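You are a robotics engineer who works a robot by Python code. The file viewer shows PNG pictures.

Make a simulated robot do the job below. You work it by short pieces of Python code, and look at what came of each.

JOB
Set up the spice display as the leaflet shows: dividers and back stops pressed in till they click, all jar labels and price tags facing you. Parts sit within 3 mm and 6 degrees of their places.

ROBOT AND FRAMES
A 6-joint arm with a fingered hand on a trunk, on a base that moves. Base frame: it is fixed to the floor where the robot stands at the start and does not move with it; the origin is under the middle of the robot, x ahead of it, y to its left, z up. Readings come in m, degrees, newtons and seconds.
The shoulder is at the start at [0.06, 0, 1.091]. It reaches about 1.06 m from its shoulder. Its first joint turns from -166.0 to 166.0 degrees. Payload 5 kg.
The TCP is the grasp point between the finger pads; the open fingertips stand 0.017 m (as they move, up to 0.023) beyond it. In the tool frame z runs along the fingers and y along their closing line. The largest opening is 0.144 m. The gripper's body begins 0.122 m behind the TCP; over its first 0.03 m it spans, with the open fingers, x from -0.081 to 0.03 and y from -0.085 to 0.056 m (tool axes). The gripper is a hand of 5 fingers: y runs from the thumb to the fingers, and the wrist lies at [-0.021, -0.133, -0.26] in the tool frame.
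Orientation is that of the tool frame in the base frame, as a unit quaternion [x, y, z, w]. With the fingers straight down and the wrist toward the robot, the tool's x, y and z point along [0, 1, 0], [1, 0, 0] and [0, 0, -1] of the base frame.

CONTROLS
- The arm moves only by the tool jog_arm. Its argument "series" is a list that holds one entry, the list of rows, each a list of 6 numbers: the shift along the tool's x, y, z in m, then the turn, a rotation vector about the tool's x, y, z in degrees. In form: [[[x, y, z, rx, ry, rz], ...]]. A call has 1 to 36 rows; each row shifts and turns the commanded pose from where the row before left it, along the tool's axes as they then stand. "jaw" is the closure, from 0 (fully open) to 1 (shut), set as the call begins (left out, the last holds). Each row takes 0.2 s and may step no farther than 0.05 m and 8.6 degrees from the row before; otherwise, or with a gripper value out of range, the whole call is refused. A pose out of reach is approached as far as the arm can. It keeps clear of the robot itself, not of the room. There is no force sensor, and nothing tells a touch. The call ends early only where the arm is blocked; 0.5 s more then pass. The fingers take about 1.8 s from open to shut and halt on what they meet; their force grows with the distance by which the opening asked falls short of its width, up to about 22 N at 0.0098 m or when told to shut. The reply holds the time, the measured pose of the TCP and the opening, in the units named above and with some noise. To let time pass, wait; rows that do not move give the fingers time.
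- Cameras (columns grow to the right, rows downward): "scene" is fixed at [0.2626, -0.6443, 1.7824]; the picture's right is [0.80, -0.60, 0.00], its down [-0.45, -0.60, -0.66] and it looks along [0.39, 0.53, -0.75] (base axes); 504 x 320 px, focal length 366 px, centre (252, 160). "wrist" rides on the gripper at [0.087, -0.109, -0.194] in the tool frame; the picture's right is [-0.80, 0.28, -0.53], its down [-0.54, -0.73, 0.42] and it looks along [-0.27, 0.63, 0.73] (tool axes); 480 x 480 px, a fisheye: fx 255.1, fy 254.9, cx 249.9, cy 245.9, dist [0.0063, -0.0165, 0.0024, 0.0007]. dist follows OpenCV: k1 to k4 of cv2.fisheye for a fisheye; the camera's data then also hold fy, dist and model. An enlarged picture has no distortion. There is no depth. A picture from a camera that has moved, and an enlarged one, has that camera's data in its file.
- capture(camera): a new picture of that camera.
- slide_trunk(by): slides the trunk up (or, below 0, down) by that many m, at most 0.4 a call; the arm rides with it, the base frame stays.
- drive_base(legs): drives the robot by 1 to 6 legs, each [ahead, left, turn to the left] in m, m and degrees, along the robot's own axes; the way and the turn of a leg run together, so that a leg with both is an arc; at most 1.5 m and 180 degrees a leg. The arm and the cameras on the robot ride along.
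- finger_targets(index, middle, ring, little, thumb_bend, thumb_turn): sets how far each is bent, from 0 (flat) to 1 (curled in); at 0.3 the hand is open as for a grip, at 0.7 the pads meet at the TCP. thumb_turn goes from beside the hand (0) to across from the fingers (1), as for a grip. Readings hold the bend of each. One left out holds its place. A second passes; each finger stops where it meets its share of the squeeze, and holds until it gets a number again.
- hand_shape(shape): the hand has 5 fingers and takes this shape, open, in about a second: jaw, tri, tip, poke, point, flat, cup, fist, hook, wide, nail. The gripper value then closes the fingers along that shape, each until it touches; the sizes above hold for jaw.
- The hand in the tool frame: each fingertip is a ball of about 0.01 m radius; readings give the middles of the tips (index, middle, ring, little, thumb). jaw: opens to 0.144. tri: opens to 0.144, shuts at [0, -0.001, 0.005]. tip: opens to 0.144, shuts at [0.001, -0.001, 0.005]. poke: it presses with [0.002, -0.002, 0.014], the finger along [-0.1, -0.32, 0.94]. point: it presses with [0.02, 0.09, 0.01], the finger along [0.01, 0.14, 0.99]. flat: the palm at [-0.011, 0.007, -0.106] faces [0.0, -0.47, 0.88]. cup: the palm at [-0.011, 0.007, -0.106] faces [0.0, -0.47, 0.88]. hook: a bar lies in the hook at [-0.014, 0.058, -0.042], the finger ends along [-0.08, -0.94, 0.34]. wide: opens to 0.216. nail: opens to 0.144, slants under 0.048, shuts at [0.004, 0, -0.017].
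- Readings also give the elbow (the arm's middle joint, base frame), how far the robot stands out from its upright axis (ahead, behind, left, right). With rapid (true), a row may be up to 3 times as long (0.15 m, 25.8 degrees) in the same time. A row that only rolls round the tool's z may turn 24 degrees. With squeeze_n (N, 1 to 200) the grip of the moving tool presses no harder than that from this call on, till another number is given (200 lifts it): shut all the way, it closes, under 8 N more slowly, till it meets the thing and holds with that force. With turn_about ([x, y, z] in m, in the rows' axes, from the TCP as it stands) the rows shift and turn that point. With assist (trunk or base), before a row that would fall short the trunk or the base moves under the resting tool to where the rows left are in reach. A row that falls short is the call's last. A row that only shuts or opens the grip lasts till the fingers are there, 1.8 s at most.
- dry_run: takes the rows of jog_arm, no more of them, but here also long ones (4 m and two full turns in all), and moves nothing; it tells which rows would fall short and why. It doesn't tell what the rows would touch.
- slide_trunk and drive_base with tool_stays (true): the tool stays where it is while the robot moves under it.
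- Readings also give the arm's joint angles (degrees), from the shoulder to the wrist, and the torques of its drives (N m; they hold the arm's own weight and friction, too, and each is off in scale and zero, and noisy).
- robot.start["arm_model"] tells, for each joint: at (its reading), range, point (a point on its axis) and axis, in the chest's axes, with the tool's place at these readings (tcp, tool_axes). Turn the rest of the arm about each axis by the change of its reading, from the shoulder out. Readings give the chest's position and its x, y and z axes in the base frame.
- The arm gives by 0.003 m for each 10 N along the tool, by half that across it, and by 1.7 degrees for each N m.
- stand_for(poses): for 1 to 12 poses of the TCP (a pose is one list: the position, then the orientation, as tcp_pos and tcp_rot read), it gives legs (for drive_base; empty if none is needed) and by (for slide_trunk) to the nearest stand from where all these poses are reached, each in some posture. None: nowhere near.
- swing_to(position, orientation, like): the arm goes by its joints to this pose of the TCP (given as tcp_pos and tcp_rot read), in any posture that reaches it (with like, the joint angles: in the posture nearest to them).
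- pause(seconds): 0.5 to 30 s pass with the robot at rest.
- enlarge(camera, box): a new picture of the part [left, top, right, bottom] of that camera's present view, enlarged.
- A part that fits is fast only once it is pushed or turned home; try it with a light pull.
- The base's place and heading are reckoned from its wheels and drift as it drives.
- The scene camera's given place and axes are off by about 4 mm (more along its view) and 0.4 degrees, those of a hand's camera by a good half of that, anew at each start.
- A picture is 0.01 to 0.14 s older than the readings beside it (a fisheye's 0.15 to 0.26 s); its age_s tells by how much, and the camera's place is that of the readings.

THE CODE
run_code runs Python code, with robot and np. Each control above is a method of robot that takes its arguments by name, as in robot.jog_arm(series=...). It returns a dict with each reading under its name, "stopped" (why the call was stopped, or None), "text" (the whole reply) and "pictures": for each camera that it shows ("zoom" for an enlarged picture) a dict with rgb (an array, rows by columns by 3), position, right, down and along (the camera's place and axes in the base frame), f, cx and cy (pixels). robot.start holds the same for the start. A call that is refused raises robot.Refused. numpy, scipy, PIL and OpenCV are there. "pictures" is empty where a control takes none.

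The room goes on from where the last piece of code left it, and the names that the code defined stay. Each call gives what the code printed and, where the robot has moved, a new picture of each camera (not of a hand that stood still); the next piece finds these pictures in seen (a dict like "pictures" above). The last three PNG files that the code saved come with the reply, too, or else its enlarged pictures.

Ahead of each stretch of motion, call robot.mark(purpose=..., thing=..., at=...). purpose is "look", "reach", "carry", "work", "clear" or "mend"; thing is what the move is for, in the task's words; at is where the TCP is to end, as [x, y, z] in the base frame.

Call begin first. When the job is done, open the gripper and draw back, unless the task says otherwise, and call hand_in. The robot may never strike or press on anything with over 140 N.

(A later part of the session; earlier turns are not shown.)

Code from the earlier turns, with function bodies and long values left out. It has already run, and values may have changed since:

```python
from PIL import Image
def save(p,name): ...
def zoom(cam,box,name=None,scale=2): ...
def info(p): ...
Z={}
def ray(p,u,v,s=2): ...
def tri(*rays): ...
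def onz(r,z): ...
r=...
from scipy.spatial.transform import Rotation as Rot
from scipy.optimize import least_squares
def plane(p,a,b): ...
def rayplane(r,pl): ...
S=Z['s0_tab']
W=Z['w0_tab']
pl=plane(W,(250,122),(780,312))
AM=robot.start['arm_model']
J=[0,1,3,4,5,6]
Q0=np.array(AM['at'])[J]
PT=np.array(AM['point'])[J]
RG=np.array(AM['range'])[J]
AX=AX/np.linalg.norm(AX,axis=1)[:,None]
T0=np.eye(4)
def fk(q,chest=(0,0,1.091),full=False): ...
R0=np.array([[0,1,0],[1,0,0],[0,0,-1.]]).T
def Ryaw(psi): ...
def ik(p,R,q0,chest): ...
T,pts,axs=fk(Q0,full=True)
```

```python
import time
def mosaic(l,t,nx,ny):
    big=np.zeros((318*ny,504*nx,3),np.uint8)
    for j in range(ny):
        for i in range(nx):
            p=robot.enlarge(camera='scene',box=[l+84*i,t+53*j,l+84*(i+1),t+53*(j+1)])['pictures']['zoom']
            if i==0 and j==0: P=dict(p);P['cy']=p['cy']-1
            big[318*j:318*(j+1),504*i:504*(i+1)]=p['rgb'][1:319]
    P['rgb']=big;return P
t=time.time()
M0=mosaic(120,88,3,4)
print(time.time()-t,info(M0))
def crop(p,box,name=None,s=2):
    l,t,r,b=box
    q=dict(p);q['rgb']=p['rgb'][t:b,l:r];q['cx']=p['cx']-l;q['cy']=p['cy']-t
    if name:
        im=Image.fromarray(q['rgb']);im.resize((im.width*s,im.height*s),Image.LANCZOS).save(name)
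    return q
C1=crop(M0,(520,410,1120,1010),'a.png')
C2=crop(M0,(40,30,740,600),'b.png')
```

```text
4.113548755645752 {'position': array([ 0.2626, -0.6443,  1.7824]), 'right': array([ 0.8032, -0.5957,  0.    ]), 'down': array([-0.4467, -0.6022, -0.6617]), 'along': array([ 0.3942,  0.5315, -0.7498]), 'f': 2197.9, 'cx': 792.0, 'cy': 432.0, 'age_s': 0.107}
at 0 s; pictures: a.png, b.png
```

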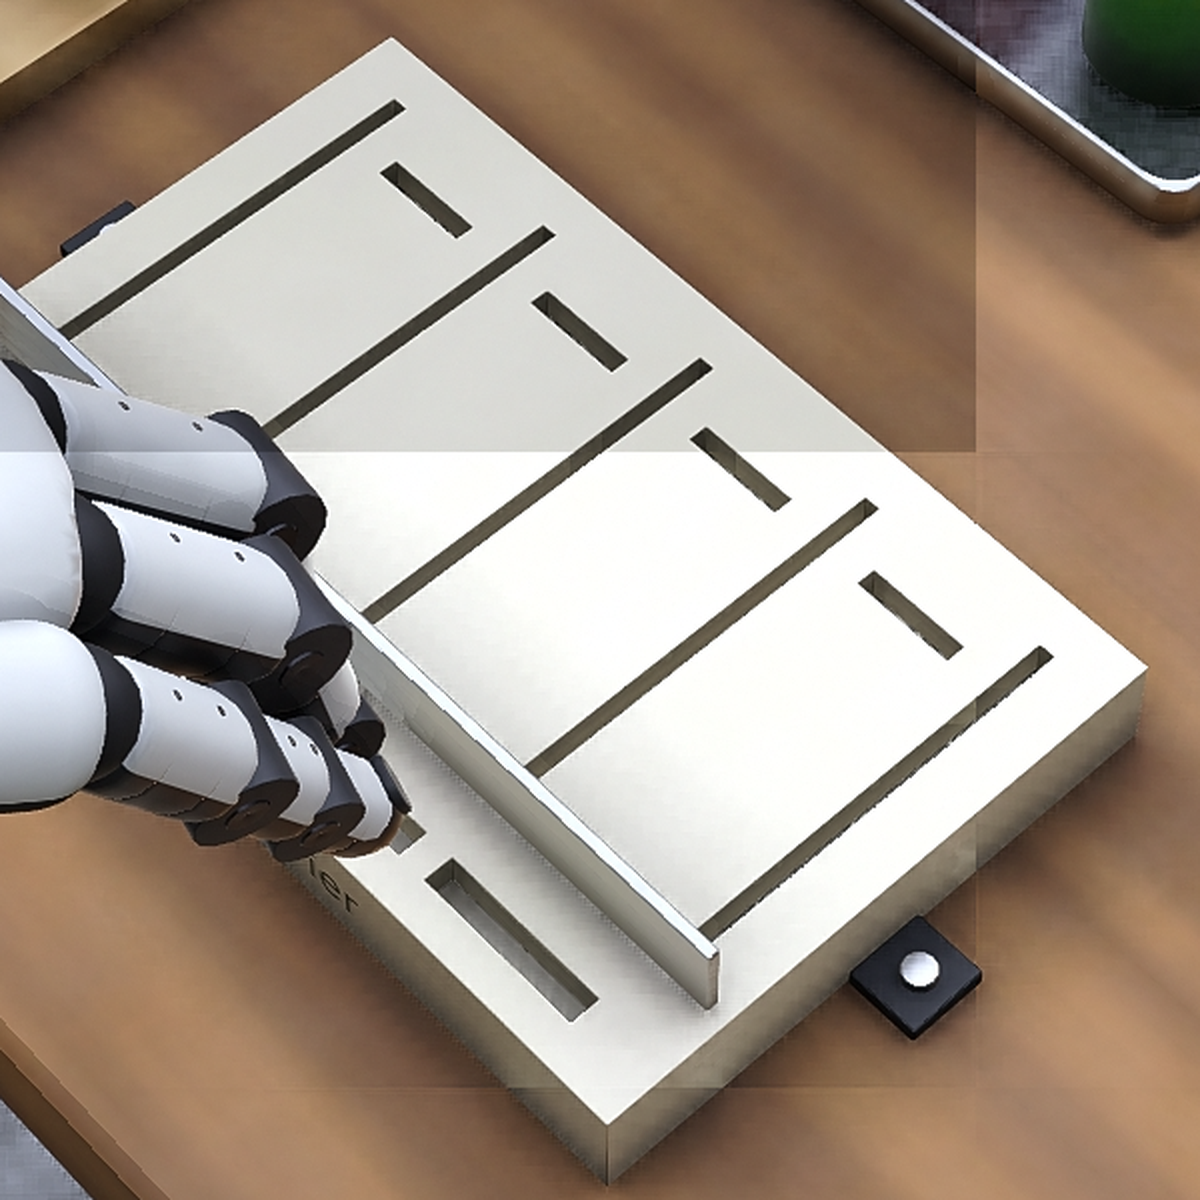

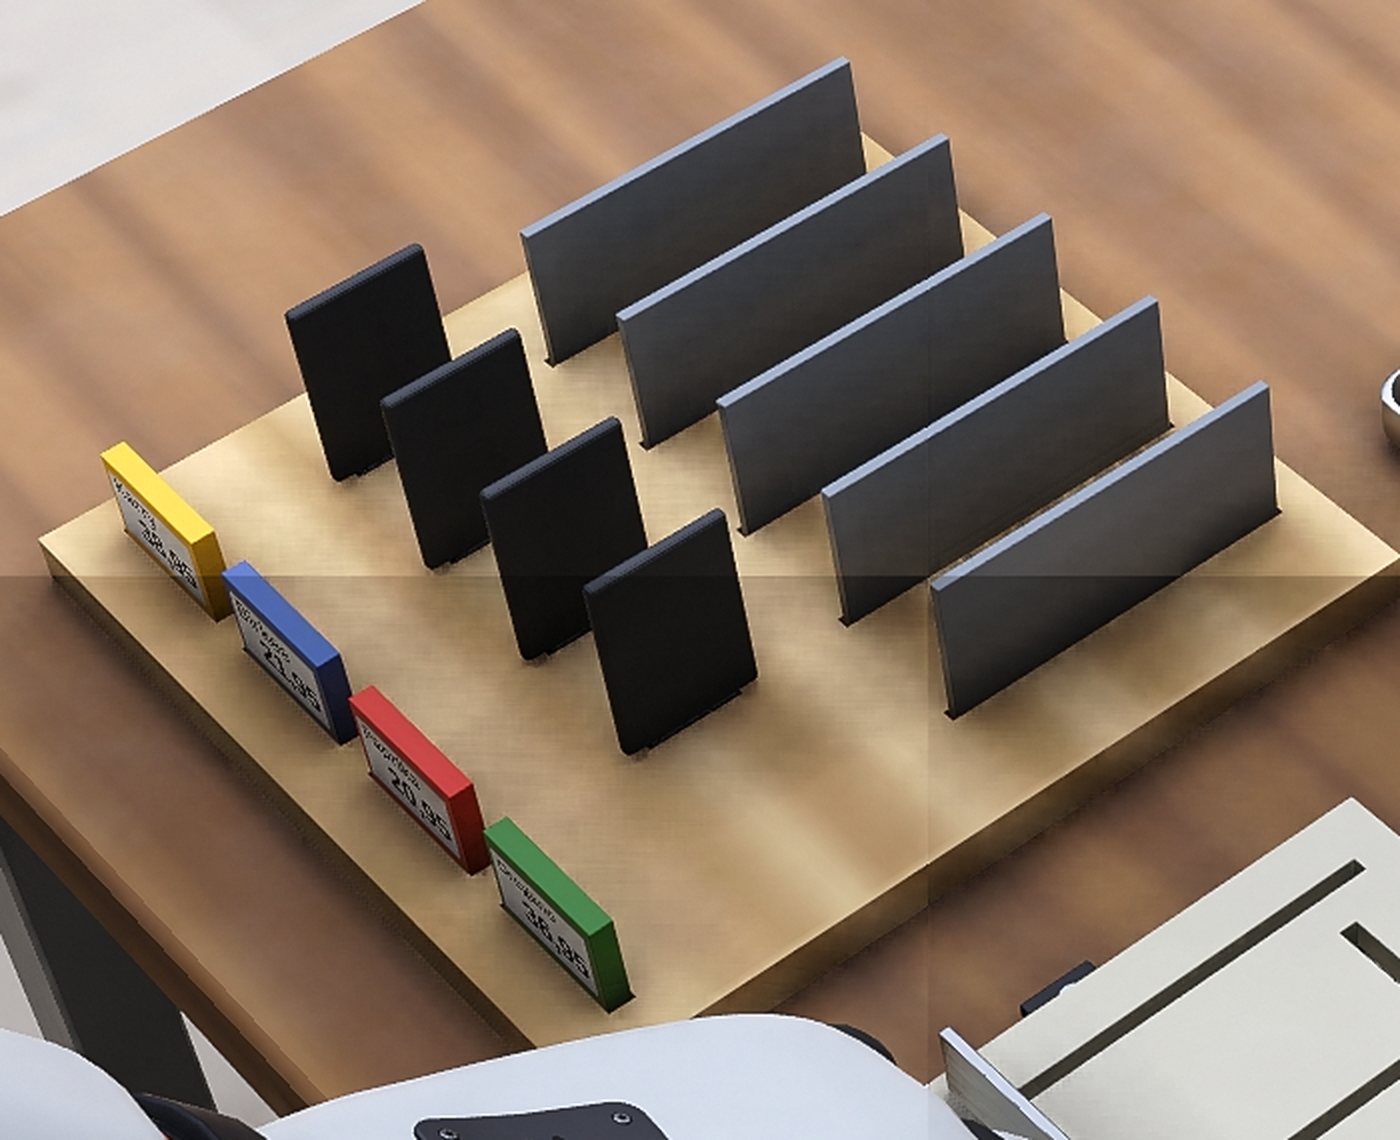

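```python
zt=0.85
P=lambda u,v,z=zt,C=C1: onz(ray(C,u,v),z)
BL,BR,FR=P(391,37),P(1148,667),P(608,1124)
ey=(BL-BR);print(np.linalg.norm(ey),np.degrees(np.arctan2(ey[1],ey[0]))-90);ey/=np.linalg.norm(ey)
ex=(BR-FR);print(np.linalg.norm(ex),np.degrees(np.arctan2(ex[1],ex[0])));ex/=np.linalg.norm(ex)
c=(BL+FR)/2;print(c)
loc=lambda p:np.array([(p-c)@ex,(p-c)@ey,p[2]-zt])*1000
for n,pts in [('d1',[(394,99),(406,108)]),('d2',[(543,225),(556,235)]),('d3',[(701,358),(713,369)]),('d4',[(866,498),(879,509)]),('d5',[(1041,645),(1055,657)]),
 ('b1',[(396,162),(472,228),(457,238),(380,173)]),('b2',[(547,291),(628,360),(613,371),(531,303)]),('b3',[(706,427),(791,500),(776,511),(690,439)]),('b4',[(875,571),(964,647),(948,659),(858,583)]),
 ('t4',[(452,857),(600,999),(573,1022),(425,880)]),('railfoot',[(709,1010),(718,1002)])]:
    print(n,[loc(P(*q)).round(1) for q in pts])
def height(C,top,bot,zb):
    b=onz(ray(C,*bot),zb);o,d=ray(C,*top)
    t=((b-o)[:2]@d[:2])/(d[:2]@d[:2]);return b,(o+t*d)
print('base h',height(C1,(608,1187),(608,1124),zt))
print('rail',height(C1,(711,958),(709,1010),zt))
print('tag slot depth',height(C1,(457,893),(452,857),zt))
zb=0.835
print('holder',height(C2,(51,574),(38,541),zb))
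print('div',height(C2,(940,591),(953,715),zb),height(C2,(1270,386),(1277,511),zb))
print('stop',height(C2,(592,594),(627,755),zb),height(C2,(726,513),(759,679),zb))
print('tag',height(C2,(591,935),(613,1010),zb))
```

```text
0.28787009916822337 6.132045186091702
0.18609781550720708 6.032038002308763
[ 0.6424 -0.1083  0.85  ]
d1 [array([ 78.1, 125.8,   0. ]), array([ 78.4, 121.1,   0. ])]
d2 [array([78.1, 64.2,  0. ]), array([78.3, 59.2,  0. ])]
d3 [array([78.2,  2.2,  0. ]), array([78. , -2.6,  0. ])]
d4 [array([ 78.1, -59.5,   0. ]), array([ 78.1, -64.3,   0. ])]
d5 [array([  78.3, -121.3,    0. ]), array([  78.3, -126.2,    0. ])]
b1 [array([ 63.4, 108.2,   0. ]), array([63.1, 76.6,  0. ]), array([57.8, 76.7, -0. ]), array([ 57.5, 108.2,   0. ])]
b2 [array([63.4, 46.6,  0. ]), array([63.5, 14.9,  0. ]), array([58. , 14.9,  0. ]), array([57.5, 46.5,  0. ])]
b3 [array([ 63.4, -15. ,   0. ]), array([ 63.4, -46.8,   0. ]), array([ 58. , -46.6,   0. ]), array([ 57.6, -15. ,   0. ])]
b4 [array([ 63.5, -77.1,   0. ]), array([  63.6, -108.6,    0. ]), array([  58. , -108.3,    0. ]), array([ 57.7, -76.8,   0. ])]
t4 [array([-72. , -66.2,   0. ]), array([ -72. , -118.8,    0. ]), array([ -80.8, -118.9,   -0. ]), array([-81.1, -66.5,  -0. ])]
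railfoot [array([ -54.9, -138.4,    0. ]), array([ -51.9, -138.4,    0. ])]
base h (array([ 0.5652, -0.2612,  0.85  ]), array([ 0.5655, -0.2614,  0.8186]))
rail (array([ 0.6023, -0.2518,  0.85  ]), array([ 0.6022, -0.2517,  0.8743]))
tag slot depth (array([ 0.5777, -0.1818,  0.85  ]), array([ 0.5785, -0.1824,  0.833 ]))
holder (array([0.4668, 0.3778, 0.835 ]), array([0.4671, 0.3777, 0.8206]))
div (array([0.6519, 0.1512, 0.835 ]), array([0.6529, 0.1507, 0.8868])) (array([0.7761, 0.1644, 0.835 ]), array([0.7761, 0.1645, 0.8871]))
stop (array([0.5675, 0.1942, 0.835 ]), array([0.5677, 0.1941, 0.9019])) (array([0.6135, 0.1976, 0.835 ]), array([0.613 , 0.1978, 0.9039]))
tag (array([0.518 , 0.1129, 0.835 ]), array([0.517 , 0.1132, 0.8677]))
at 0 s; pictures: none, as the robot has not moved
```

```python
def scan(p,chest,head=0):
    out={}
    Rh=Rot.from_euler('z',-head,degrees=True).as_matrix()
    pl=Rh@(np.array(p)-np.array([chest[0],chest[1],0]));ch=(0,0,chest[2])
    q00,e=ik(pl,Rh@Ryaw(6),[0,10,90,0,20,-90],ch)
    best=None
    for seed in ([0,10,90,0,20,-90],[20,10,90,60,40,-120],[-20,10,90,-60,40,-30],Q0):
        q,e=ik(pl,Rh@Ryaw(6),seed,ch)
        if best is None or e<best[1]-1e-6: best=(q,e)
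    out[0]=best
    for sg in (1,-1):
        q=best[0]
        for a in range(15,181,15):
            q,e=ik(pl,Rh@Ryaw(6+sg*a),q,ch);out[sg*a]=(q,e)
    return out
for chest in [(0.105,0.06,1.091),(0.105,0.06,1.18)]:
  for n,p in [('div1',(0.69,0.355,0.875)),('slot5',(0.67,-0.23,0.885)),('Y2',(1.0,-0.07,0.925)),('G2',(0.975,0.16,0.925)),('jarplace',(0.69,-0.19,0.95)),('tag',(0.5,0.14,0.86))]:
    o=scan(p,chest,6)
    print(chest[2],n,[a for a in sorted(o) if o[a][1]<1e-4])
    if chest[2]<1.1:
        for a in (-135,-90,0,90,135): print('    ',a,o[a][0].round(0),round(o[a][1],3))
```

```text
1.091 div1 [-180, -165, -150, -135, -120, -105, -90, -75, -60, -45, -30, -15, 0, 15, 30, 45, 60, 75, 90, 105, 120, 135, 150, 165, 180]
     -135 [-28.  58.  53. -59. 132. 115.] 0.0
     -90 [-35.  44.  77. -61.  99. 104.] 0.0
     0 [-27.  21. 116. -66.  21.  76.] 0.0
     90 [ -10.   35.   93. -116.  -64.   89.] 0.0
     135 [ -13.   50.   67. -117. -103.   81.] 0.0
1.091 slot5 [-120, -105, -90, -75, -60, -45, -30, -15, 0, 15, 30, 45, 60, 75]
     -135 [ 23.  35.  94. 164. -82. -25.] 0.022
     -90 [ 25.  23. 111. 139. -49. -63.] 0.0
     0 [  47.   23.  110.   47.   37. -102.] 0.0
     90 [  43.   49.   66.  -10.  109. -172.] 0.016
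     135 [  28.   40.   84.  -27.   90. -172.] 0.153
1.091 Y2 [-60, -45, -30, -15, 0, 15]
     -135 [  7.  77.  12. -74. 124.  80.] 0.101
     -90 [  6.  77.  12. -68. 101.  54.] 0.027
     0 [ 20.  57.  47.   5.  48. -42.] 0.0
     90 [  23.   77.   12.   -1.  111. -147.] 0.107
     135 [  16.   69.   24.  -19.  111. -172.] 0.183
1.091 G2 [-60, -45, -30, -15, 0, 15, 30, 45]
     -135 [ -8.  76.  12. -76. 136.  86.] 0.102
     -90 [-10.  77.  12. -74. 114.  61.] 0.032
     0 [  1.  47.  64.  -8.  36. -11.] 0.0
     90 [   9.   77.   12.    3.  107. -132.] 0.06
     135 [   4.   73.   17.  -16.  121. -172.] 0.128
1.091 jarplace [-180, -165, -150, -135, -120, -105, -90, -75, -60, -45, -30, -15, 0, 15, 30, 45, 60, 75]
     -135 [ 19.  33.  84. -63.  99.  96.] 0.0
     -90 [ 20.  18. 107. -63.  59.  83.] 0.0
     0 [ 42.  16. 110.  36.  39. -88.] 0.0
     90 [  40.   45.   65.  -12.  116. -172.] 0.006
     135 [  24.   36.   82.  -27.   98. -172.] 0.153
1.091 tag [-180, -165, -150, -135, -120, -105, -90, -75, 60, 75, 90, 105, 120]
     -135 [-19.  19. 121. -42.  88. 137.] 0.0
     -90 [-28.   9. 136. -57.  71. 125.] 0.0
     0 [ -5.  -4. 147. -19.  11.  17.] 0.063
     90 [  15.   11.  134.   27.   65. -155.] 0.0
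     135 [   2.   19.  120.   -1.   82. -172.] 0.024
1.18 div1 [-60, -45, -30, -15, 0, 15, 30, 45, 60, 75, 90, 105, 120, 135]
1.18 slot5 [-120, -105, -90, -75, -60, -45, -30, -15, 0, 15, 30, 45, 60, 75]
1.18 Y2 [-75, -60, -45, -30, -15, 0, 15]
1.18 G2 [-60, -45, -30, -15, 0, 15, 30, 45]
1.18 jarplace [-120, -105, -90, -75, -60, -45, -30, -15, 0, 15, 30, 45, 60, 75, 90]
1.18 tag [-105, -90, -75, -60, 60, 75, 90, 105, 120, 135, 150, 165, 180]
at 0 s; pictures: none, as the robot has not moved
```

```python
open('/workdir/lib.py','w').write('''
import numpy as np,cv2
from PIL import Image
from scipy.spatial.transform import Rotation as Rot
from scipy.optimize import least_squares
def mkT(R=np.eye(3),t=(0,0,0)):
    T=np.eye(4);T[:3,:3]=R;T[:3,3]=t;return T
def v2T(v): return mkT(Rot.from_rotvec(v[3:6]).as_matrix(),v[:3])
def T2v(T): return np.r_[T[:3,3],Rot.from_matrix(T[:3,:3]).as_rotvec()]
def show6(T):
    v=T2v(T);return np.r_[v[:3]*1000,np.degrees(v[3:])].round(2)
inv=np.linalg.inv
def Rz(a): return Rot.from_euler('z',a,degrees=True).as_matrix()
def Rx(a): return Rot.from_euler('x',a,degrees=True).as_matrix()
def Ry(a): return Rot.from_euler('y',a,degrees=True).as_matrix()
def ap(T,P): return np.asarray(P)@T[:3,:3].T+T[:3,3]
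def camT(p):
    R=np.array([p['right'],p['down'],p['along']]).T
    u,s,vt=np.linalg.svd(R);return mkT(u@vt,p['position'])
def proj(Tc,tile,P):
    X=(np.asarray(P)-Tc[:3,3])@Tc[:3,:3]
    return np.stack([tile['f']*X[...,0]/X[...,2]+tile['cx'],tile['f']*X[...,1]/X[...,2]+tile['cy']],-1)
def fish(Tc,P):
    X=(np.asarray(P)-Tc[:3,3])@Tc[:3,:3]
    r=np.hypot(X[...,0],X[...,1]);th=np.arctan2(r,X[...,2])
    td=th*(1+0.0063*th**2-0.0165*th**4+0.0024*th**6+0.0007*th**8)
    return np.stack([255.1*td*X[...,0]/r+249.9,254.9*td*X[...,1]/r+245.9],-1)
def cray(Tc,tile,u,v):
    d=Tc[:3,:3]@np.array([(u-tile['cx'])/tile['f'],(v-tile['cy'])/tile['f'],1]);return Tc[:3,3].copy(),d/np.linalg.norm(d)
def occl(o,P,boxes,eps=0.0008):
    # boxes: (T,lo,hi)
    m=np.zeros(len(P),bool)
    for T,lo,hi in boxes:
        Ti=inv(T);oo=ap(Ti,o);pp=ap(Ti,P);d=pp-oo;L=np.linalg.norm(d,axis=1)
        d=np.where(np.abs(d)<1e-12,1e-12,d)
        t1=(np.array(lo)-oo)/d;t2=(np.array(hi)-oo)/d
        tn=np.minimum(t1,t2).max(1);tf=np.maximum(t1,t2).min(1)
        m|=(tn<tf)&(tn<1-eps/L)&(tf>0)
    return m
def occl_caps(o,P,caps):
    m=np.zeros(len(P),bool)
    for a,b,r in caps:
        n=max(2,int(np.linalg.norm(np.array(b)-a)/0.004))
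        for s in np.linspace(0,1,n):
            c=np.array(a)*(1-s)+np.array(b)*s
            d=P-o;L=np.linalg.norm(d,axis=1);d=d/L[:,None]
            t=np.clip(d@(c-o),0,L)
            m|=np.linalg.norm(o+d*t[:,None]-c,axis=1)<r
    return m
def prep(tile):
    if 'g' not in tile:
        tile['g']=cv2.GaussianBlur(tile['rgb'].astype(np.float32),(0,0),0.7)
    return tile['g']
def measure(Tc,tile,P,D,N,pol,w,thr=4.0):
    """P points, D edge directions, N direction to the dark side (pol=1) or any side (pol=0). Returns idx, measured normalized pts, normals"""
    g=prep(tile);H,W=g.shape[:2]
    Zc=(P-Tc[:3,3])@Tc[:3,2]
    u=proj(Tc,tile,P);t=proj(Tc,tile,P+D*1e-4)-u;t/=np.linalg.norm(t,axis=1)[:,None]+1e-12
    n=np.stack([-t[:,1],t[:,0]],1);sg=np.sign(((proj(Tc,tile,P+N*1e-4)-u)*n).sum(1));n*=np.where(sg==0,1,sg)[:,None]
    mg=w+5
    idx=np.where((Zc>0.03)&(u[:,0]>mg)&(u[:,0]<W-mg)&(u[:,1]>mg)&(u[:,1]<H-mg))[0]
    if len(idx)==0: return idx,np.zeros((0,2)),np.zeros((0,2))
    s=np.arange(-w-2,w+2.01,0.25);prof=0
    for k in (-2,-1,0,1,2):
        xy=u[idx,None,:]+n[idx,None,:]*s[None,:,None]+t[idx,None,:]*k-0.5
        prof=prof+cv2.remap(g,xy[...,0].astype(np.float32),xy[...,1].astype(np.float32),cv2.INTER_CUBIC)/5
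    d=prof[:,4:]-prof[:,:-4];ss=s[2:-2]
    sc=np.where(pol[idx,None]==1,-d.mean(2),np.sqrt((d**2).mean(2)))
    wt=np.exp(-0.5*(ss/(w*1.0))**2)
    k=(sc*wt).argmax(1);out=np.zeros(len(idx));ok=np.zeros(len(idx),bool)
    for i,kk in enumerate(k):
        r=sc[i]
        while 0<kk<len(ss)-1 and (r[kk+1]>r[kk] or r[kk-1]>r[kk]): kk+=1 if r[kk+1]>r[kk-1] else -1
        if kk<3 or kk>len(ss)-4 or r[kk]<thr: continue
        a=kk;b=kk
        while a>0 and r[a-1]>0.7*r[kk] and r[a-1]<=r[a]: a-=1
        while b<len(ss)-1 and r[b+1]>0.7*r[kk] and r[b+1]<=r[b]: b+=1
        ww=r[a:b+1]-0.7*r[kk];out[i]=(ww*ss[a:b+1]).sum()/ww.sum();ok[i]=True
    idx=idx[ok];m=u[idx]+n[idx]*out[ok,None]
    return idx,(m-[tile['cx'],tile['cy']])/tile['f'],n[idx]
def sample(edges,step=0.003,ns=None):
    P=[];D=[];N=[];pol=[];nn=[];eid=[]
    for i,(a,b,n,pl) in enumerate(edges):
        a=np.array(a,float);b=np.array(b,float);L=np.linalg.norm(b-a)
        k=ns[i] if ns is not None else max(2,int(L/step));nn.append(k)
        mg=min(0.3,0.0018/L);s=np.linspace(mg,1-mg,k)
        P.append(a+(b-a)*s[:,None]);D.append(np.tile((b-a)/L,(k,1)));N.append(np.tile(n,(k,1)));pol+=[pl]*k;eid+=[i]*k
    return np.vstack(P),np.vstack(D),np.vstack(N).astype(float),np.array(pol),nn,np.array(eid)
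def rect(x0,x1,y0,y1,z,dark_in=True):
    s=1 if dark_in else -1
    return [((x0,y0,z),(x1,y0,z),(0,s,0),1),((x0,y1,z),(x1,y1,z),(0,-s,0),1),((x0,y0,z),(x0,y1,z),(s,0,0),1),((x1,y0,z),(x1,y1,z),(-s,0,0),1)]
def resid(Tc,P,m,n):
    X=(P-Tc[:3,3])@Tc[:3,:3];return ((X[:,:2]/X[:,2:]-m)*n).sum(1)
def overlay(Tc,tile,edges,name=None,s=2,pts=None,col=(255,0,0),img=None):
    im=cv2.resize(tile['rgb'],None,fx=s,fy=s,interpolation=cv2.INTER_CUBIC) if img is None else img
    for e in edges:
        if min((np.array(e[:2])-Tc[:3,3])@Tc[:3,2])<0.02: continue
        a,b=(proj(Tc,tile,np.array(e[:2]))*s-0.5)*16
        if max(abs(a).max(),abs(b).max())>1e6: continue
        cv2.line(im,tuple(a.astype(int).tolist()),tuple(b.astype(int).tolist()),col,1,cv2.LINE_AA,4)
    if pts is not None:
        for q in pts:
            c=((q*tile['f']+[tile['cx'],tile['cy']])*s-0.5)*16
            cv2.circle(im,tuple(c.astype(int).tolist()),20,(0,255,0),-1,cv2.LINE_AA,4)
    if name: Image.fromarray(im).save(name)
    return im
''')
exec(open('/workdir/lib.py').read())
def wz(box): return robot.enlarge(camera='wrist',box=[float(b) for b in box])['pictures']['zoom']
def wtiles(Tc,P,size=80):
    uv=fish(Tc,P);uv=uv[(uv>2).all(1)&(uv<478).all(1)]
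    tiles=[]
    while len(uv):
        # greedy cover
        best=None
        for c in uv[::max(1,len(uv)//60)]:
            l=np.clip(c-size/2,0,480-size);inn=((uv>=l+2)&(uv<=l+size-2)).all(1)|(np.abs(uv-c).max(1)<1e-9)
            if best is None or inn.sum()>best[0]: best=(inn.sum(),l,inn)
        tiles.append(wz([*best[1],*(best[1]+size)]));uv=uv[~best[2]]
    return tiles
DM=dict(Lx=.186,Ly=.288,pitch=.0618,dw=.005,dx1=.0782,dx0=-.047,bx=.0606,bt=.0057,bw=.0316,tx=-.0765,tt=.0089,tw=.0525,rx=-.0534,rt=.003,rh=.0243,rl=.1384)
def base_edges(d):
    E=rect(-d['Lx']/2,d['Lx']/2,-d['Ly']/2,d['Ly']/2,0,False)
    for i in range(5):
        y=(2-i)*d['pitch'];r=rect(d['dx0'],d['dx1'],y-d['dw']/2,y+d['dw']/2,0);E+=r[:2]+r[3:]
    for i in range(4):
        y=(1.5-i)*d['pitch']
        E+=rect(d['bx']-d['bt']/2,d['bx']+d['bt']/2,y-d['bw']/2,y+d['bw']/2,0)
        E+=rect(d['tx']-d['tt']/2,d['tx']+d['tt']/2,y-d['tw']/2,y+d['tw']/2,0)
    return E
def rail_box(d,mg=0.001): return (np.eye(4),(d['rx']-d['rt']/2-mg,-d['rl']-mg,0),(d['rx']+d['rt']/2+mg,d['rl']+mg,d['rh']+mg))
TB0=mkT(Rz(6.08),[0.6424,-0.1083,0.85])
Tw0=camT(robot.start['pictures']['wrist']);Ts0=camT(M0)
P,*_=sample(base_edges(DM))
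V0=dict(Tg=Tw0,tiles=wtiles(Tw0,ap(TB0,P)))
print(len(V0['tiles']),[t['f'] for t in V0['tiles']])
V0['htiles']=[wz([0,110,80,190]),wz([10,70,90,150]),wz([60,80,140,160])]
V0['jtiles']=[wz([125,58,205,138]),wz([170,80,250,160])]
overlay(inv(TB0)@Tw0,V0['tiles'][0],base_edges(DM),'a.png')
```

```text
8 [1417.9, 1181.0, 1426.5, 955.4, 1471.1, 1275.5, 1293.1, 1079.3]
at 0 s; pictures: a.png
```

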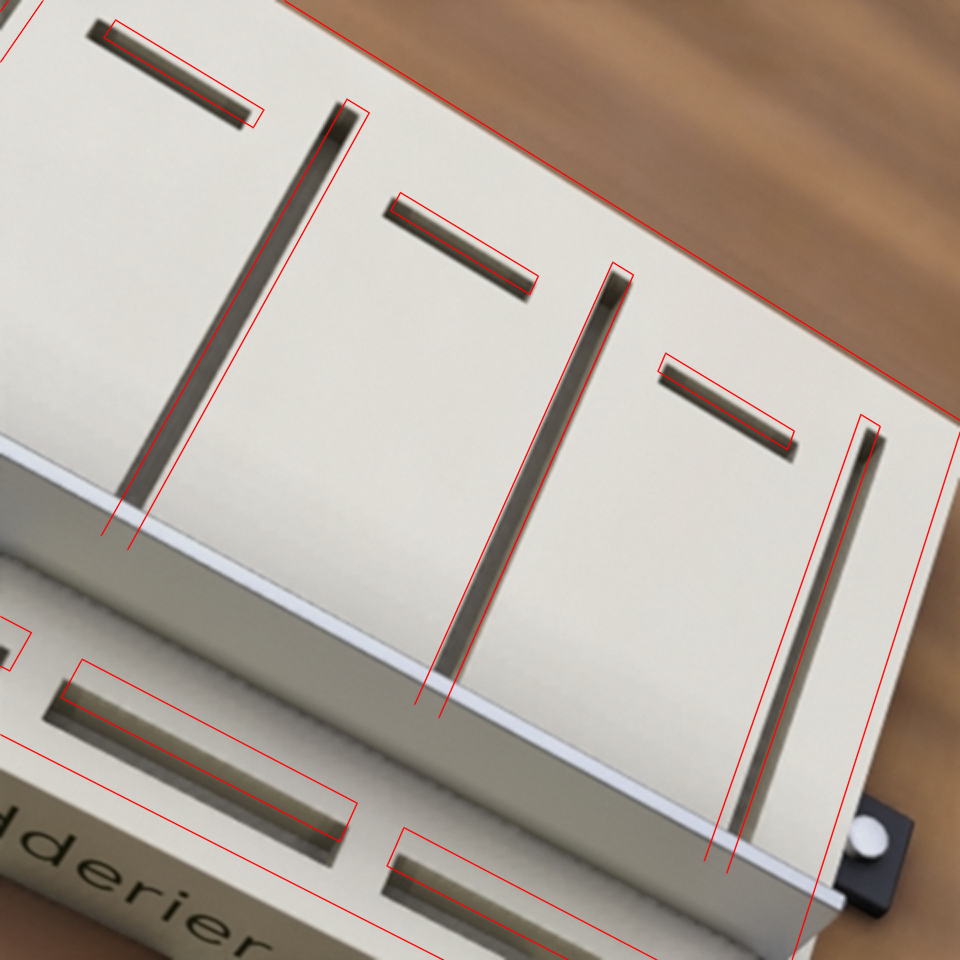

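```python
def collect(Tc,tiles,edges,boxes=(),caps=(),w=6,ns=None,mask=None,thr=4.0,step=0.003):
    P,D,N,pol,nn,eid=sample(edges,step=step,ns=ns)
    vis=~occl(Tc[:3,3],P,boxes)
    if len(caps): vis&=~occl_caps(Tc[:3,3],P,caps)
    if mask is not None: vis&=mask(P)
    vi=np.where(vis)[0];I=[];M=[];Nn=[];F=[]
    for t in tiles:
        i,m,n=measure(Tc,t,P[vi],D[vi],N[vi],pol[vi],w,thr);I.append(vi[i]);M.append(m);Nn.append(n);F.append(np.full(len(i),t['f']))
    return dict(i=np.concatenate(I),m=np.vstack(M),n=np.vstack(Nn),f=np.concatenate(F),ns=nn,P=P,eid=eid)
def pnp(Tc,tiles,edges,boxes=(),caps=(),ws=(20,10,5,3),mask=None,verbose=False):
    for w in ws:
        o=collect(Tc,tiles,edges,boxes,caps,w,mask=mask);P=o['P'][o['i']]
        s=least_squares(lambda v:resid(v2T(v)@Tc,P,o['m'],o['n'])*o['f'],np.zeros(6),loss='cauchy',f_scale=max(0.4,w/6),x_scale=[1e-3]*3+[5e-3]*3)
        Tc=v2T(s.x)@Tc
        if verbose: print(w,len(P),np.median(abs(s.fun)).round(3),(abs(s.fun)<1).mean().round(2))
    o['res']=s.fun
    return Tc,o
DM['pitch']=0.062
V0['Tb'],o=pnp(inv(TB0)@Tw0,V0['tiles'],base_edges(DM),[rail_box(DM)],ws=(25,25,12,6,3),verbose=True)
S0=dict(Tg=Ts0,tiles=[M0])
m0=lambda P:~((P[:,0]<-0.03)&(P[:,1]>-0.062))
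S0['Tb'],o=pnp(inv(TB0)@Ts0,S0['tiles'],base_edges(DM),[rail_box(DM)],ws=(4,3),mask=m0,verbose=True);S0['mask']=m0
def ba_base(views,keys,w=3):
    global DM
    obs=[collect(v['Tb'],v['tiles'],base_edges(DM),[rail_box(DM)]+v.get('boxes',[]),v.get('caps',()),w,mask=v.get('mask')) for v in views]
    def f(x):
        d=dict(DM);d.update({k:DM[k]+x[j] for j,k in enumerate(keys)})
        P=sample(base_edges(d),ns=obs[0]['ns'])[0];r=[]
        for j,(v,o) in enumerate(zip(views,obs)):
            r.append(resid(v2T(x[len(keys)+6*j:][:6])@v['Tb'],P[o['i']],o['m'],o['n'])*o['f'])
        return np.concatenate(r)
    s=least_squares(f,np.zeros(len(keys)+6*len(views)),loss='cauchy',f_scale=0.5,x_scale=1e-3)
    DM={**DM,**{k:DM[k]+s.x[j] for j,k in enumerate(keys)}}
    for j,v in enumerate(views): v['Tb']=v2T(s.x[len(keys)+6*j:][:6])@v['Tb']
    print('med',np.median(abs(s.fun)),{k:round(v*1000,2) for k,v in DM.items()})
keys=['Lx','Ly','dw','dx1','bx','bt','bw','tx','tt','tw']
ba_base([V0,S0],keys);ba_base([V0,S0],keys)
print('B from wrist',show6(Tw0@inv(V0['Tb'])));print('B from scene',show6(Ts0@inv(S0['Tb'])))
print('baseline fit/given',np.linalg.norm(V0['Tb'][:3,3]-S0['Tb'][:3,3]),np.linalg.norm(Tw0[:3,3]-Ts0[:3,3]))
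overlay(V0['Tb'],V0['tiles'][0],base_edges(DM),'a.png');
```

```text
25 2270 0.258 0.94
25 2260 0.262 0.93
12 2460 0.261 0.94
6 2553 0.249 0.94
3 2606 0.241 0.93
4 729 0.179 0.98
3 729 0.132 0.92
med 0.10795865249051231 {'Lx': np.float64(185.88), 'Ly': np.float64(289.19), 'pitch': 62.0, 'dw': np.float64(5.06), 'dx1': np.float64(77.93), 'dx0': -47.0, 'bx': np.float64(60.4), 'bt': np.float64(6.0), 'bw': np.float64(31.8), 'tx': np.float64(-76.45), 'tt': np.float64(9.21), 'tw': np.float64(52.62), 'rx': -53.4, 'rt': 3.0, 'rh': 24.3, 'rl': 138.4}
med 0.10739266100607694 {'Lx': np.float64(185.9), 'Ly': np.float64(289.19), 'pitch': 62.0, 'dw': np.float64(5.06), 'dx1': np.float64(77.94), 'dx0': -47.0, 'bx': np.float64(60.4), 'bt': np.float64(6.0), 'bw': np.float64(31.8), 'tx': np.float64(-76.46), 'tt': np.float64(9.21), 'tw': np.float64(52.61), 'rx': -53.4, 'rt': 3.0, 'rh': 24.3, 'rl': 138.4}
B from wrist [ 628.79 -108.42  862.07    0.17    0.28    6.1 ]
B from scene [ 642.96 -107.51  848.51   -0.34   -0.46    5.86]
baseline fit/given 0.7262982593209927 0.7091770300848724
at 0 s; pictures: a.png
```

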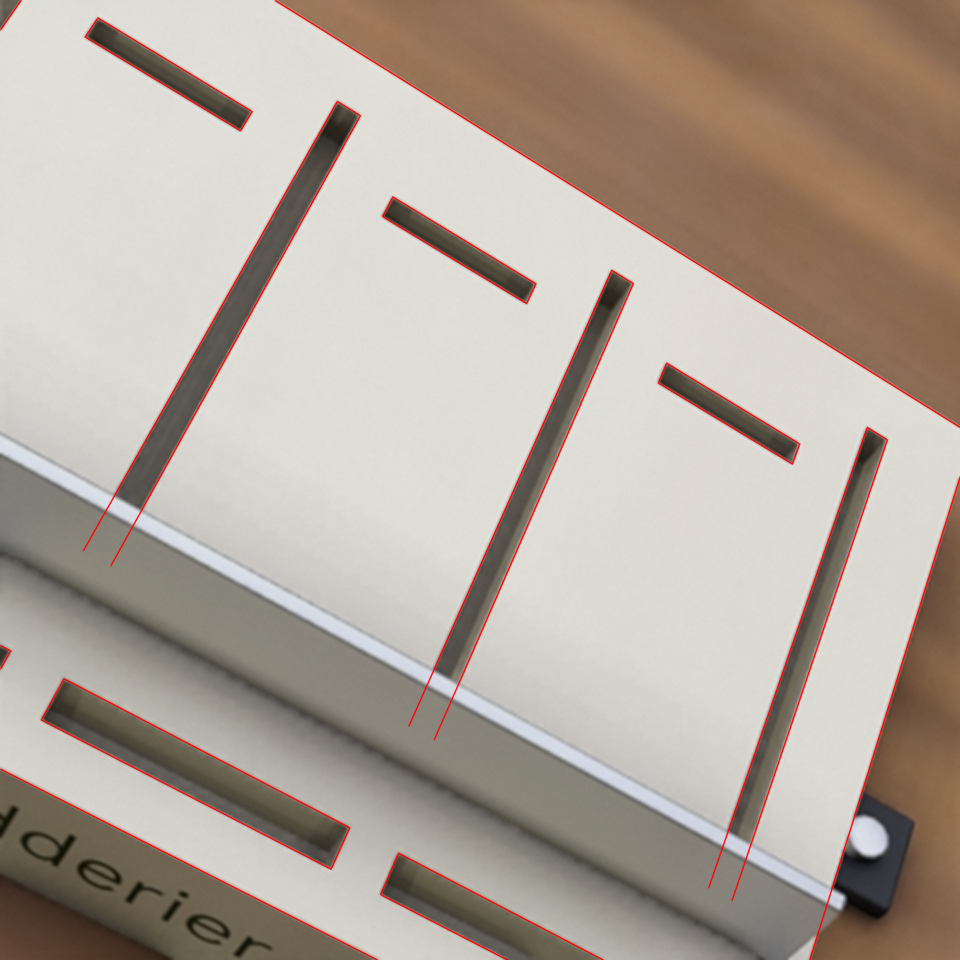

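```python
sc=60/62
DM={k:float(v*sc) for k,v in DM.items()}
for v in (V0,S0): v['Tb'][:3,3]*=sc
print({k:round(v*1000,2) for k,v in DM.items()})
print('B from wrist',show6(Tw0@inv(V0['Tb'])));print('B from scene',show6(Ts0@inv(S0['Tb'])))
TB=mkT(Rz(6.05),[0.6195,-0.1085,0.8755])
TSB=S0['Tb']
def sB(p,u,v,s=2): return cray(TSB,p,u/s,v/s)
def wB(V,p,u,v,s=2): return cray(V['Tb'],p,u/s,v/s)
mm=lambda a:(np.array(a)*1000).round(1)
S=Z['s0_board'];W=Z['w0_board']
for n,s,w in [('bFL',(116,323),(2,663)),('bBR',(881,332),(786,771)),('d5 top back',(805,236),(744,707)),('d5 top front',(618,347),(659,756)),('d5 bot front',(629,421),(665,803)),('d1 tb',(569,54),(498,536)),('d1 tf',(389,151),(345,560)),
 ('b4 tf',(424,349),(501,731)),('b4 tb',(499,308),(555,710)),('b1 tf',(256,195),(187,552)),('b1 tb',(329,158),(274,541)),('ty l',(157,272),(52,610)),('tg r',(432,540),(573,878))]:
    x,e=tri(sB(S,*s),wB(V0,W,*w));print(n,mm(x),e,ap(TB,x))
S=Z['s0_jars'];W=Z['w0_jars'];JAR={}
for n,s,w in [('Y1',(297,135),(381,310)),('B1',(425,190),(544,413)),('R1',(509,279),(664,527)),('G1',(625,356),(789,622)),('G2',(416,60),(459,262)),('R2',(520,126),(591,366)),('B2',(628,195),(714,464)),('Y2',(754,267),(832,554))]:
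    x,e=tri(sB(S,*s),wB(V0,W,*w));print(n,mm(x),e,ap(TB,x));JAR[n]=x
S=Z['s0_tab']
print('table edge',ap(TB,onz(sB(S,148,18),-0.0305)),ap(TB,onz(sB(S,722,636),-0.0305)))
W=Z['w0_tab']
print('leg foot',ap(TB,onz(wB(V0,W,312,181),-0.8755)))
for z in (0.15,0.25,0.35): print(z,[ap(TB,onz(wB(V0,W,*q),z-0.8755)) for q in [(250,122),(780,312)]])
```

```text
{'Lx': 179.9, 'Ly': 279.86, 'pitch': 60.0, 'dw': 4.89, 'dx1': 75.42, 'dx0': -45.48, 'bx': 58.45, 'bt': 5.81, 'bw': 30.78, 'tx': -73.99, 'tt': 8.91, 'tw': 50.92, 'rx': -51.68, 'rt': 2.9, 'rh': 23.52, 'rl': 133.94}
B from wrist [ 617.72 -109.55  875.58    0.17    0.28    6.1 ]
B from scene [ 630.7  -124.82  878.64   -0.34   -0.46    5.86]
bFL [-119.   492.   -15.9] [0.0003, 0.0003] [0.4493 0.3682 0.8596]
bBR [170.9 211.1 -15.5] [0.0008, 0.0008] [0.7672 0.1194 0.86  ]
d5 top back [156.5 251.4  34.5] [0.0008, 0.0008] [0.7486 0.158  0.91  ]
d5 top front [ 37.4 253.3  34.7] [0.0009, 0.0009] [0.63   0.1474 0.9102]
d5 bot front [ 33.1 247.   -8.7] [0.0006, 0.0006] [0.6264 0.1406 0.8668]
d1 tb [153.1 447.7  39.6] [0.0001, 0.0001] [0.7246 0.3528 0.9151]
d1 tf [ 35.8 450.1  38.2] [0.0002, 0.0002] [0.6077 0.3429 0.9137]
b4 tf [-41.6 300.3  54.5] [0.0001, 0.0001] [0.5465 0.1858 0.93  ]
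b4 tb [  1.6 299.   54. ] [0.0, 0.0] [0.5895 0.189  0.9295]
b1 tf [-41.2 451.4  53.4] [0.0002, 0.0002] [0.531  0.336  0.9289]
b1 tb [  2.2 451.   52.9] [0.0002, 0.0002] [0.5742 0.3403 0.9284]
ty l [-95.6 473.3  19.2] [0.0002, 0.0002] [0.4745 0.3521 0.8947]
tg r [-94.4 228.3  16.2] [0.0008, 0.0008] [0.5016 0.1085 0.8917]
Y1 [260.2 222.7  85. ] [0.0003, 0.0003] [0.8548 0.1404 0.9605]
B1 [277.8 150.1  84.6] [0.0001, 0.0001] [0.8799 0.07   0.9601]
R1 [262.5  78.9  83.8] [0.0001, 0.0001] [ 0.8722 -0.0024  0.9593]
G1 [263.3   6.4  84.1] [0.0005, 0.0005] [ 0.8806 -0.0744  0.9596]
G2 [345.8 224.1  84.6] [0.0, 0.0] [0.9398 0.1508 0.9601]
R2 [347.3 152.2  84.2] [0.0003, 0.0003] [0.9489 0.0794 0.9597]
B2 [346.7  79.3  85. ] [0.0002, 0.0002] [0.9559 0.0069 0.9605]
Y2 [352.1   4.5  84.5] [0.0004, 0.0004] [ 0.9691 -0.0669  0.96  ]
table edge [0.3858 0.5154 0.845 ] [ 0.4845 -0.4229  0.845 ]
leg foot [ 0.4249  0.4781 -0.    ]
0.15 [array([0.4555, 0.555 , 0.15  ]), array([ 0.5831, -0.6287,  0.15  ])]
0.25 [array([0.4404, 0.4934, 0.25  ]), array([ 0.5567, -0.5855,  0.25  ])]
0.35 [array([0.4254, 0.4318, 0.35  ]), array([ 0.5303, -0.5423,  0.35  ])]
at 0 s; pictures: none, as the robot has not moved
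```

```python
LOG=[]
def keep(r,tag=''):
    global last
    last=r;LOG.append((tag,{k:v for k,v in r.items() if k not in('pictures','text')}));return r
def brief(r): print({k:r[k] for k in ('stopped','t','tcp_pos','tcp_rot','width','bend','joint angles','joint torques','chest position') if k in r})
robot.mark(purpose='reach',thing='first divider',at=[0.689,0.153,0.898])
r=keep(robot.drive_base(legs=[[0.10,0.06,0]]),'drive');print(r['text'])
r=keep(robot.hand_shape(shape='tri'),'tri');print(r['text'])
```

```text
t: 1.5
tcp_pos: [0.4943, -0.1695, 1.0866]
tcp_rot: [0.708, 0.707, 0.0, 0.0]
width: 0.1436
shape: jaw
bend: [0.3, 0.3, 0.3, 0.3, 0.3, 0.97]
fingertips: [[0.0091, 0.0808, 0.0051], [-0.0169, 0.0813, 0.0061], [-0.0382, 0.0831, -0.0006], [-0.0608, 0.0801, -0.0258], [0.0, -0.0827, 0.0026]]
joint angles: [51.5, -19.5, 0.0, 127.6, 19.6, 61.8, -85.7]
joint torques: [-0.05, -9.6, 0.28, -16.85, 1.78, -0.34, -0.18]
elbow: [0.1084, 0.1223, 1.4347]
trunk travel left (down, up): [-0.5, 0.09]
robot x, y, heading: [0.0992, 0.0596, -0.4]
stands out: [0.501, 0.319, 0.319, 0.319]
chest position: [0.1011, 0.0584, 1.09]
chest axes: [[1.0, -0.0013, -0.0002], [0.0013, 1.0, 0.0], [0.0002, 0.0, 1.0]]
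t: 2.4
tcp_pos: [0.4942, -0.1695, 1.0868]
tcp_rot: [0.708, 0.707, 0.0, 0.0]
width: 0.142
shape: tri
bend: [0.31, 0.3, 0.94, 0.93, 0.31, 0.97]
fingertips: [[0.0118, 0.0807, 0.0061], [-0.0126, 0.0818, 0.0058], [-0.0354, -0.0101, -0.0744], [-0.0522, -0.0116, -0.0812], [0.0, -0.0827, 0.0026]]
joint angles: [51.5, -19.5, 0.0, 127.6, 19.6, 61.8, -85.7]
joint torques: [-0.24, -9.83, 0.14, -17.49, 1.82, -0.33, -0.18]
elbow: [0.1084, 0.1265, 1.4386]
trunk travel left (down, up): [-0.5, 0.09]
robot x, y, heading: [0.0993, 0.0597, -0.4]
stands out: [0.501, 0.319, 0.319, 0.319]
chest position: [0.1011, 0.0585, 1.09]
chest axes: [[1.0, -0.0013, -0.0001], [0.0013, 1.0, 0.0], [0.0001, 0.0, 1.0]]
at 2 s; pictures: scene, wrist
```

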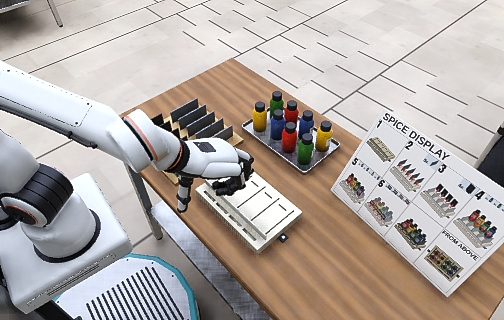

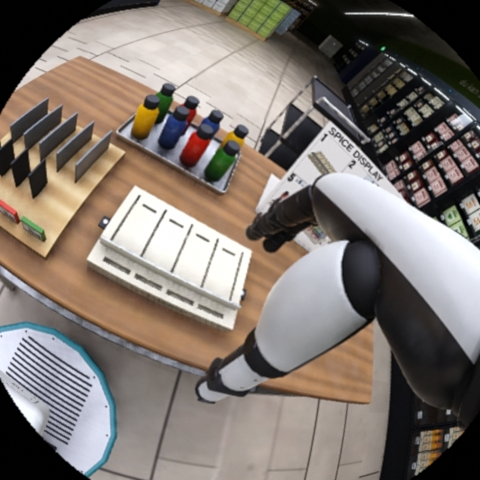

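```python
VIEWS=[V0]
def wview(Pextra=None,size=80,base=True,ws=(30,15,6,3),caps=(),boxes=(),guess=None,Pb=None):
    Tg=camT(robot.capture(camera='wrist')['pictures']['wrist'])
    Tb=inv(TB)@Tg if guess is None else guess
    V=dict(Tg=Tg,read=LOG[-1][1],boxes=list(boxes),caps=list(caps))
    P=sample(base_edges(DM))[0] if Pb is None else Pb
    V['tiles']=wtiles(Tb,P,size)
    V['Tb'],o=pnp(Tb,V['tiles'],base_edges(DM),[rail_box(DM)]+list(boxes),caps,ws=ws)
    print('n',len(o['res']),'med',np.median(abs(o['res'])).round(3),'inl',(abs(o['res'])<1).mean().round(2),'B in robot frame',show6(Tg@inv(V['Tb'])))
    VIEWS.append(V);return V
V1=wview()
def readT(r): return mkT(Rot.from_quat(r['tcp_rot']).as_matrix(),r['tcp_pos'])
print(inv(readT(last))@V1['Tg']);print(inv(readT(robot.start))@Tw0)
print(info(robot.capture(camera='scene')['pictures']['scene']))
V1['htiles']=[wz([0,90,80,170]),wz([0,150,80,230]),wz([55,120,135,200])]
overlay(V1['Tb'],V1['htiles'][2],[],'a.png')
zoom('scene',[160,130,270,218],'b.png',3);
```

```text
n 2053 med 0.117 inl 1.0 B in robot frame [ 618.53 -111.22  875.91    0.18    0.06    5.99]
[[-0.7965 -0.5422 -0.2674  0.0859]
 [ 0.2833 -0.7255  0.6272 -0.1097]
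 [-0.5341  0.4238  0.7315 -0.1938]
 [ 0.      0.      0.      1.    ]]
[[-0.7962 -0.5434 -0.2661  0.0855]
 [ 0.2862 -0.7257  0.6256 -0.1084]
 [-0.533   0.422   0.7333 -0.1946]
 [ 0.      0.      0.      1.    ]]
{'position': array([ 0.2626, -0.6443,  1.7824]), 'right': array([ 0.8032, -0.5957,  0.    ]), 'down': array([-0.4467, -0.6022, -0.6617]), 'along': array([ 0.3942,  0.5315, -0.7498]), 'f': 366.3, 'cx': 252.0, 'cy': 160.0, 'age_s': 0.135}
at 2 s; pictures: a.png, b.png
```

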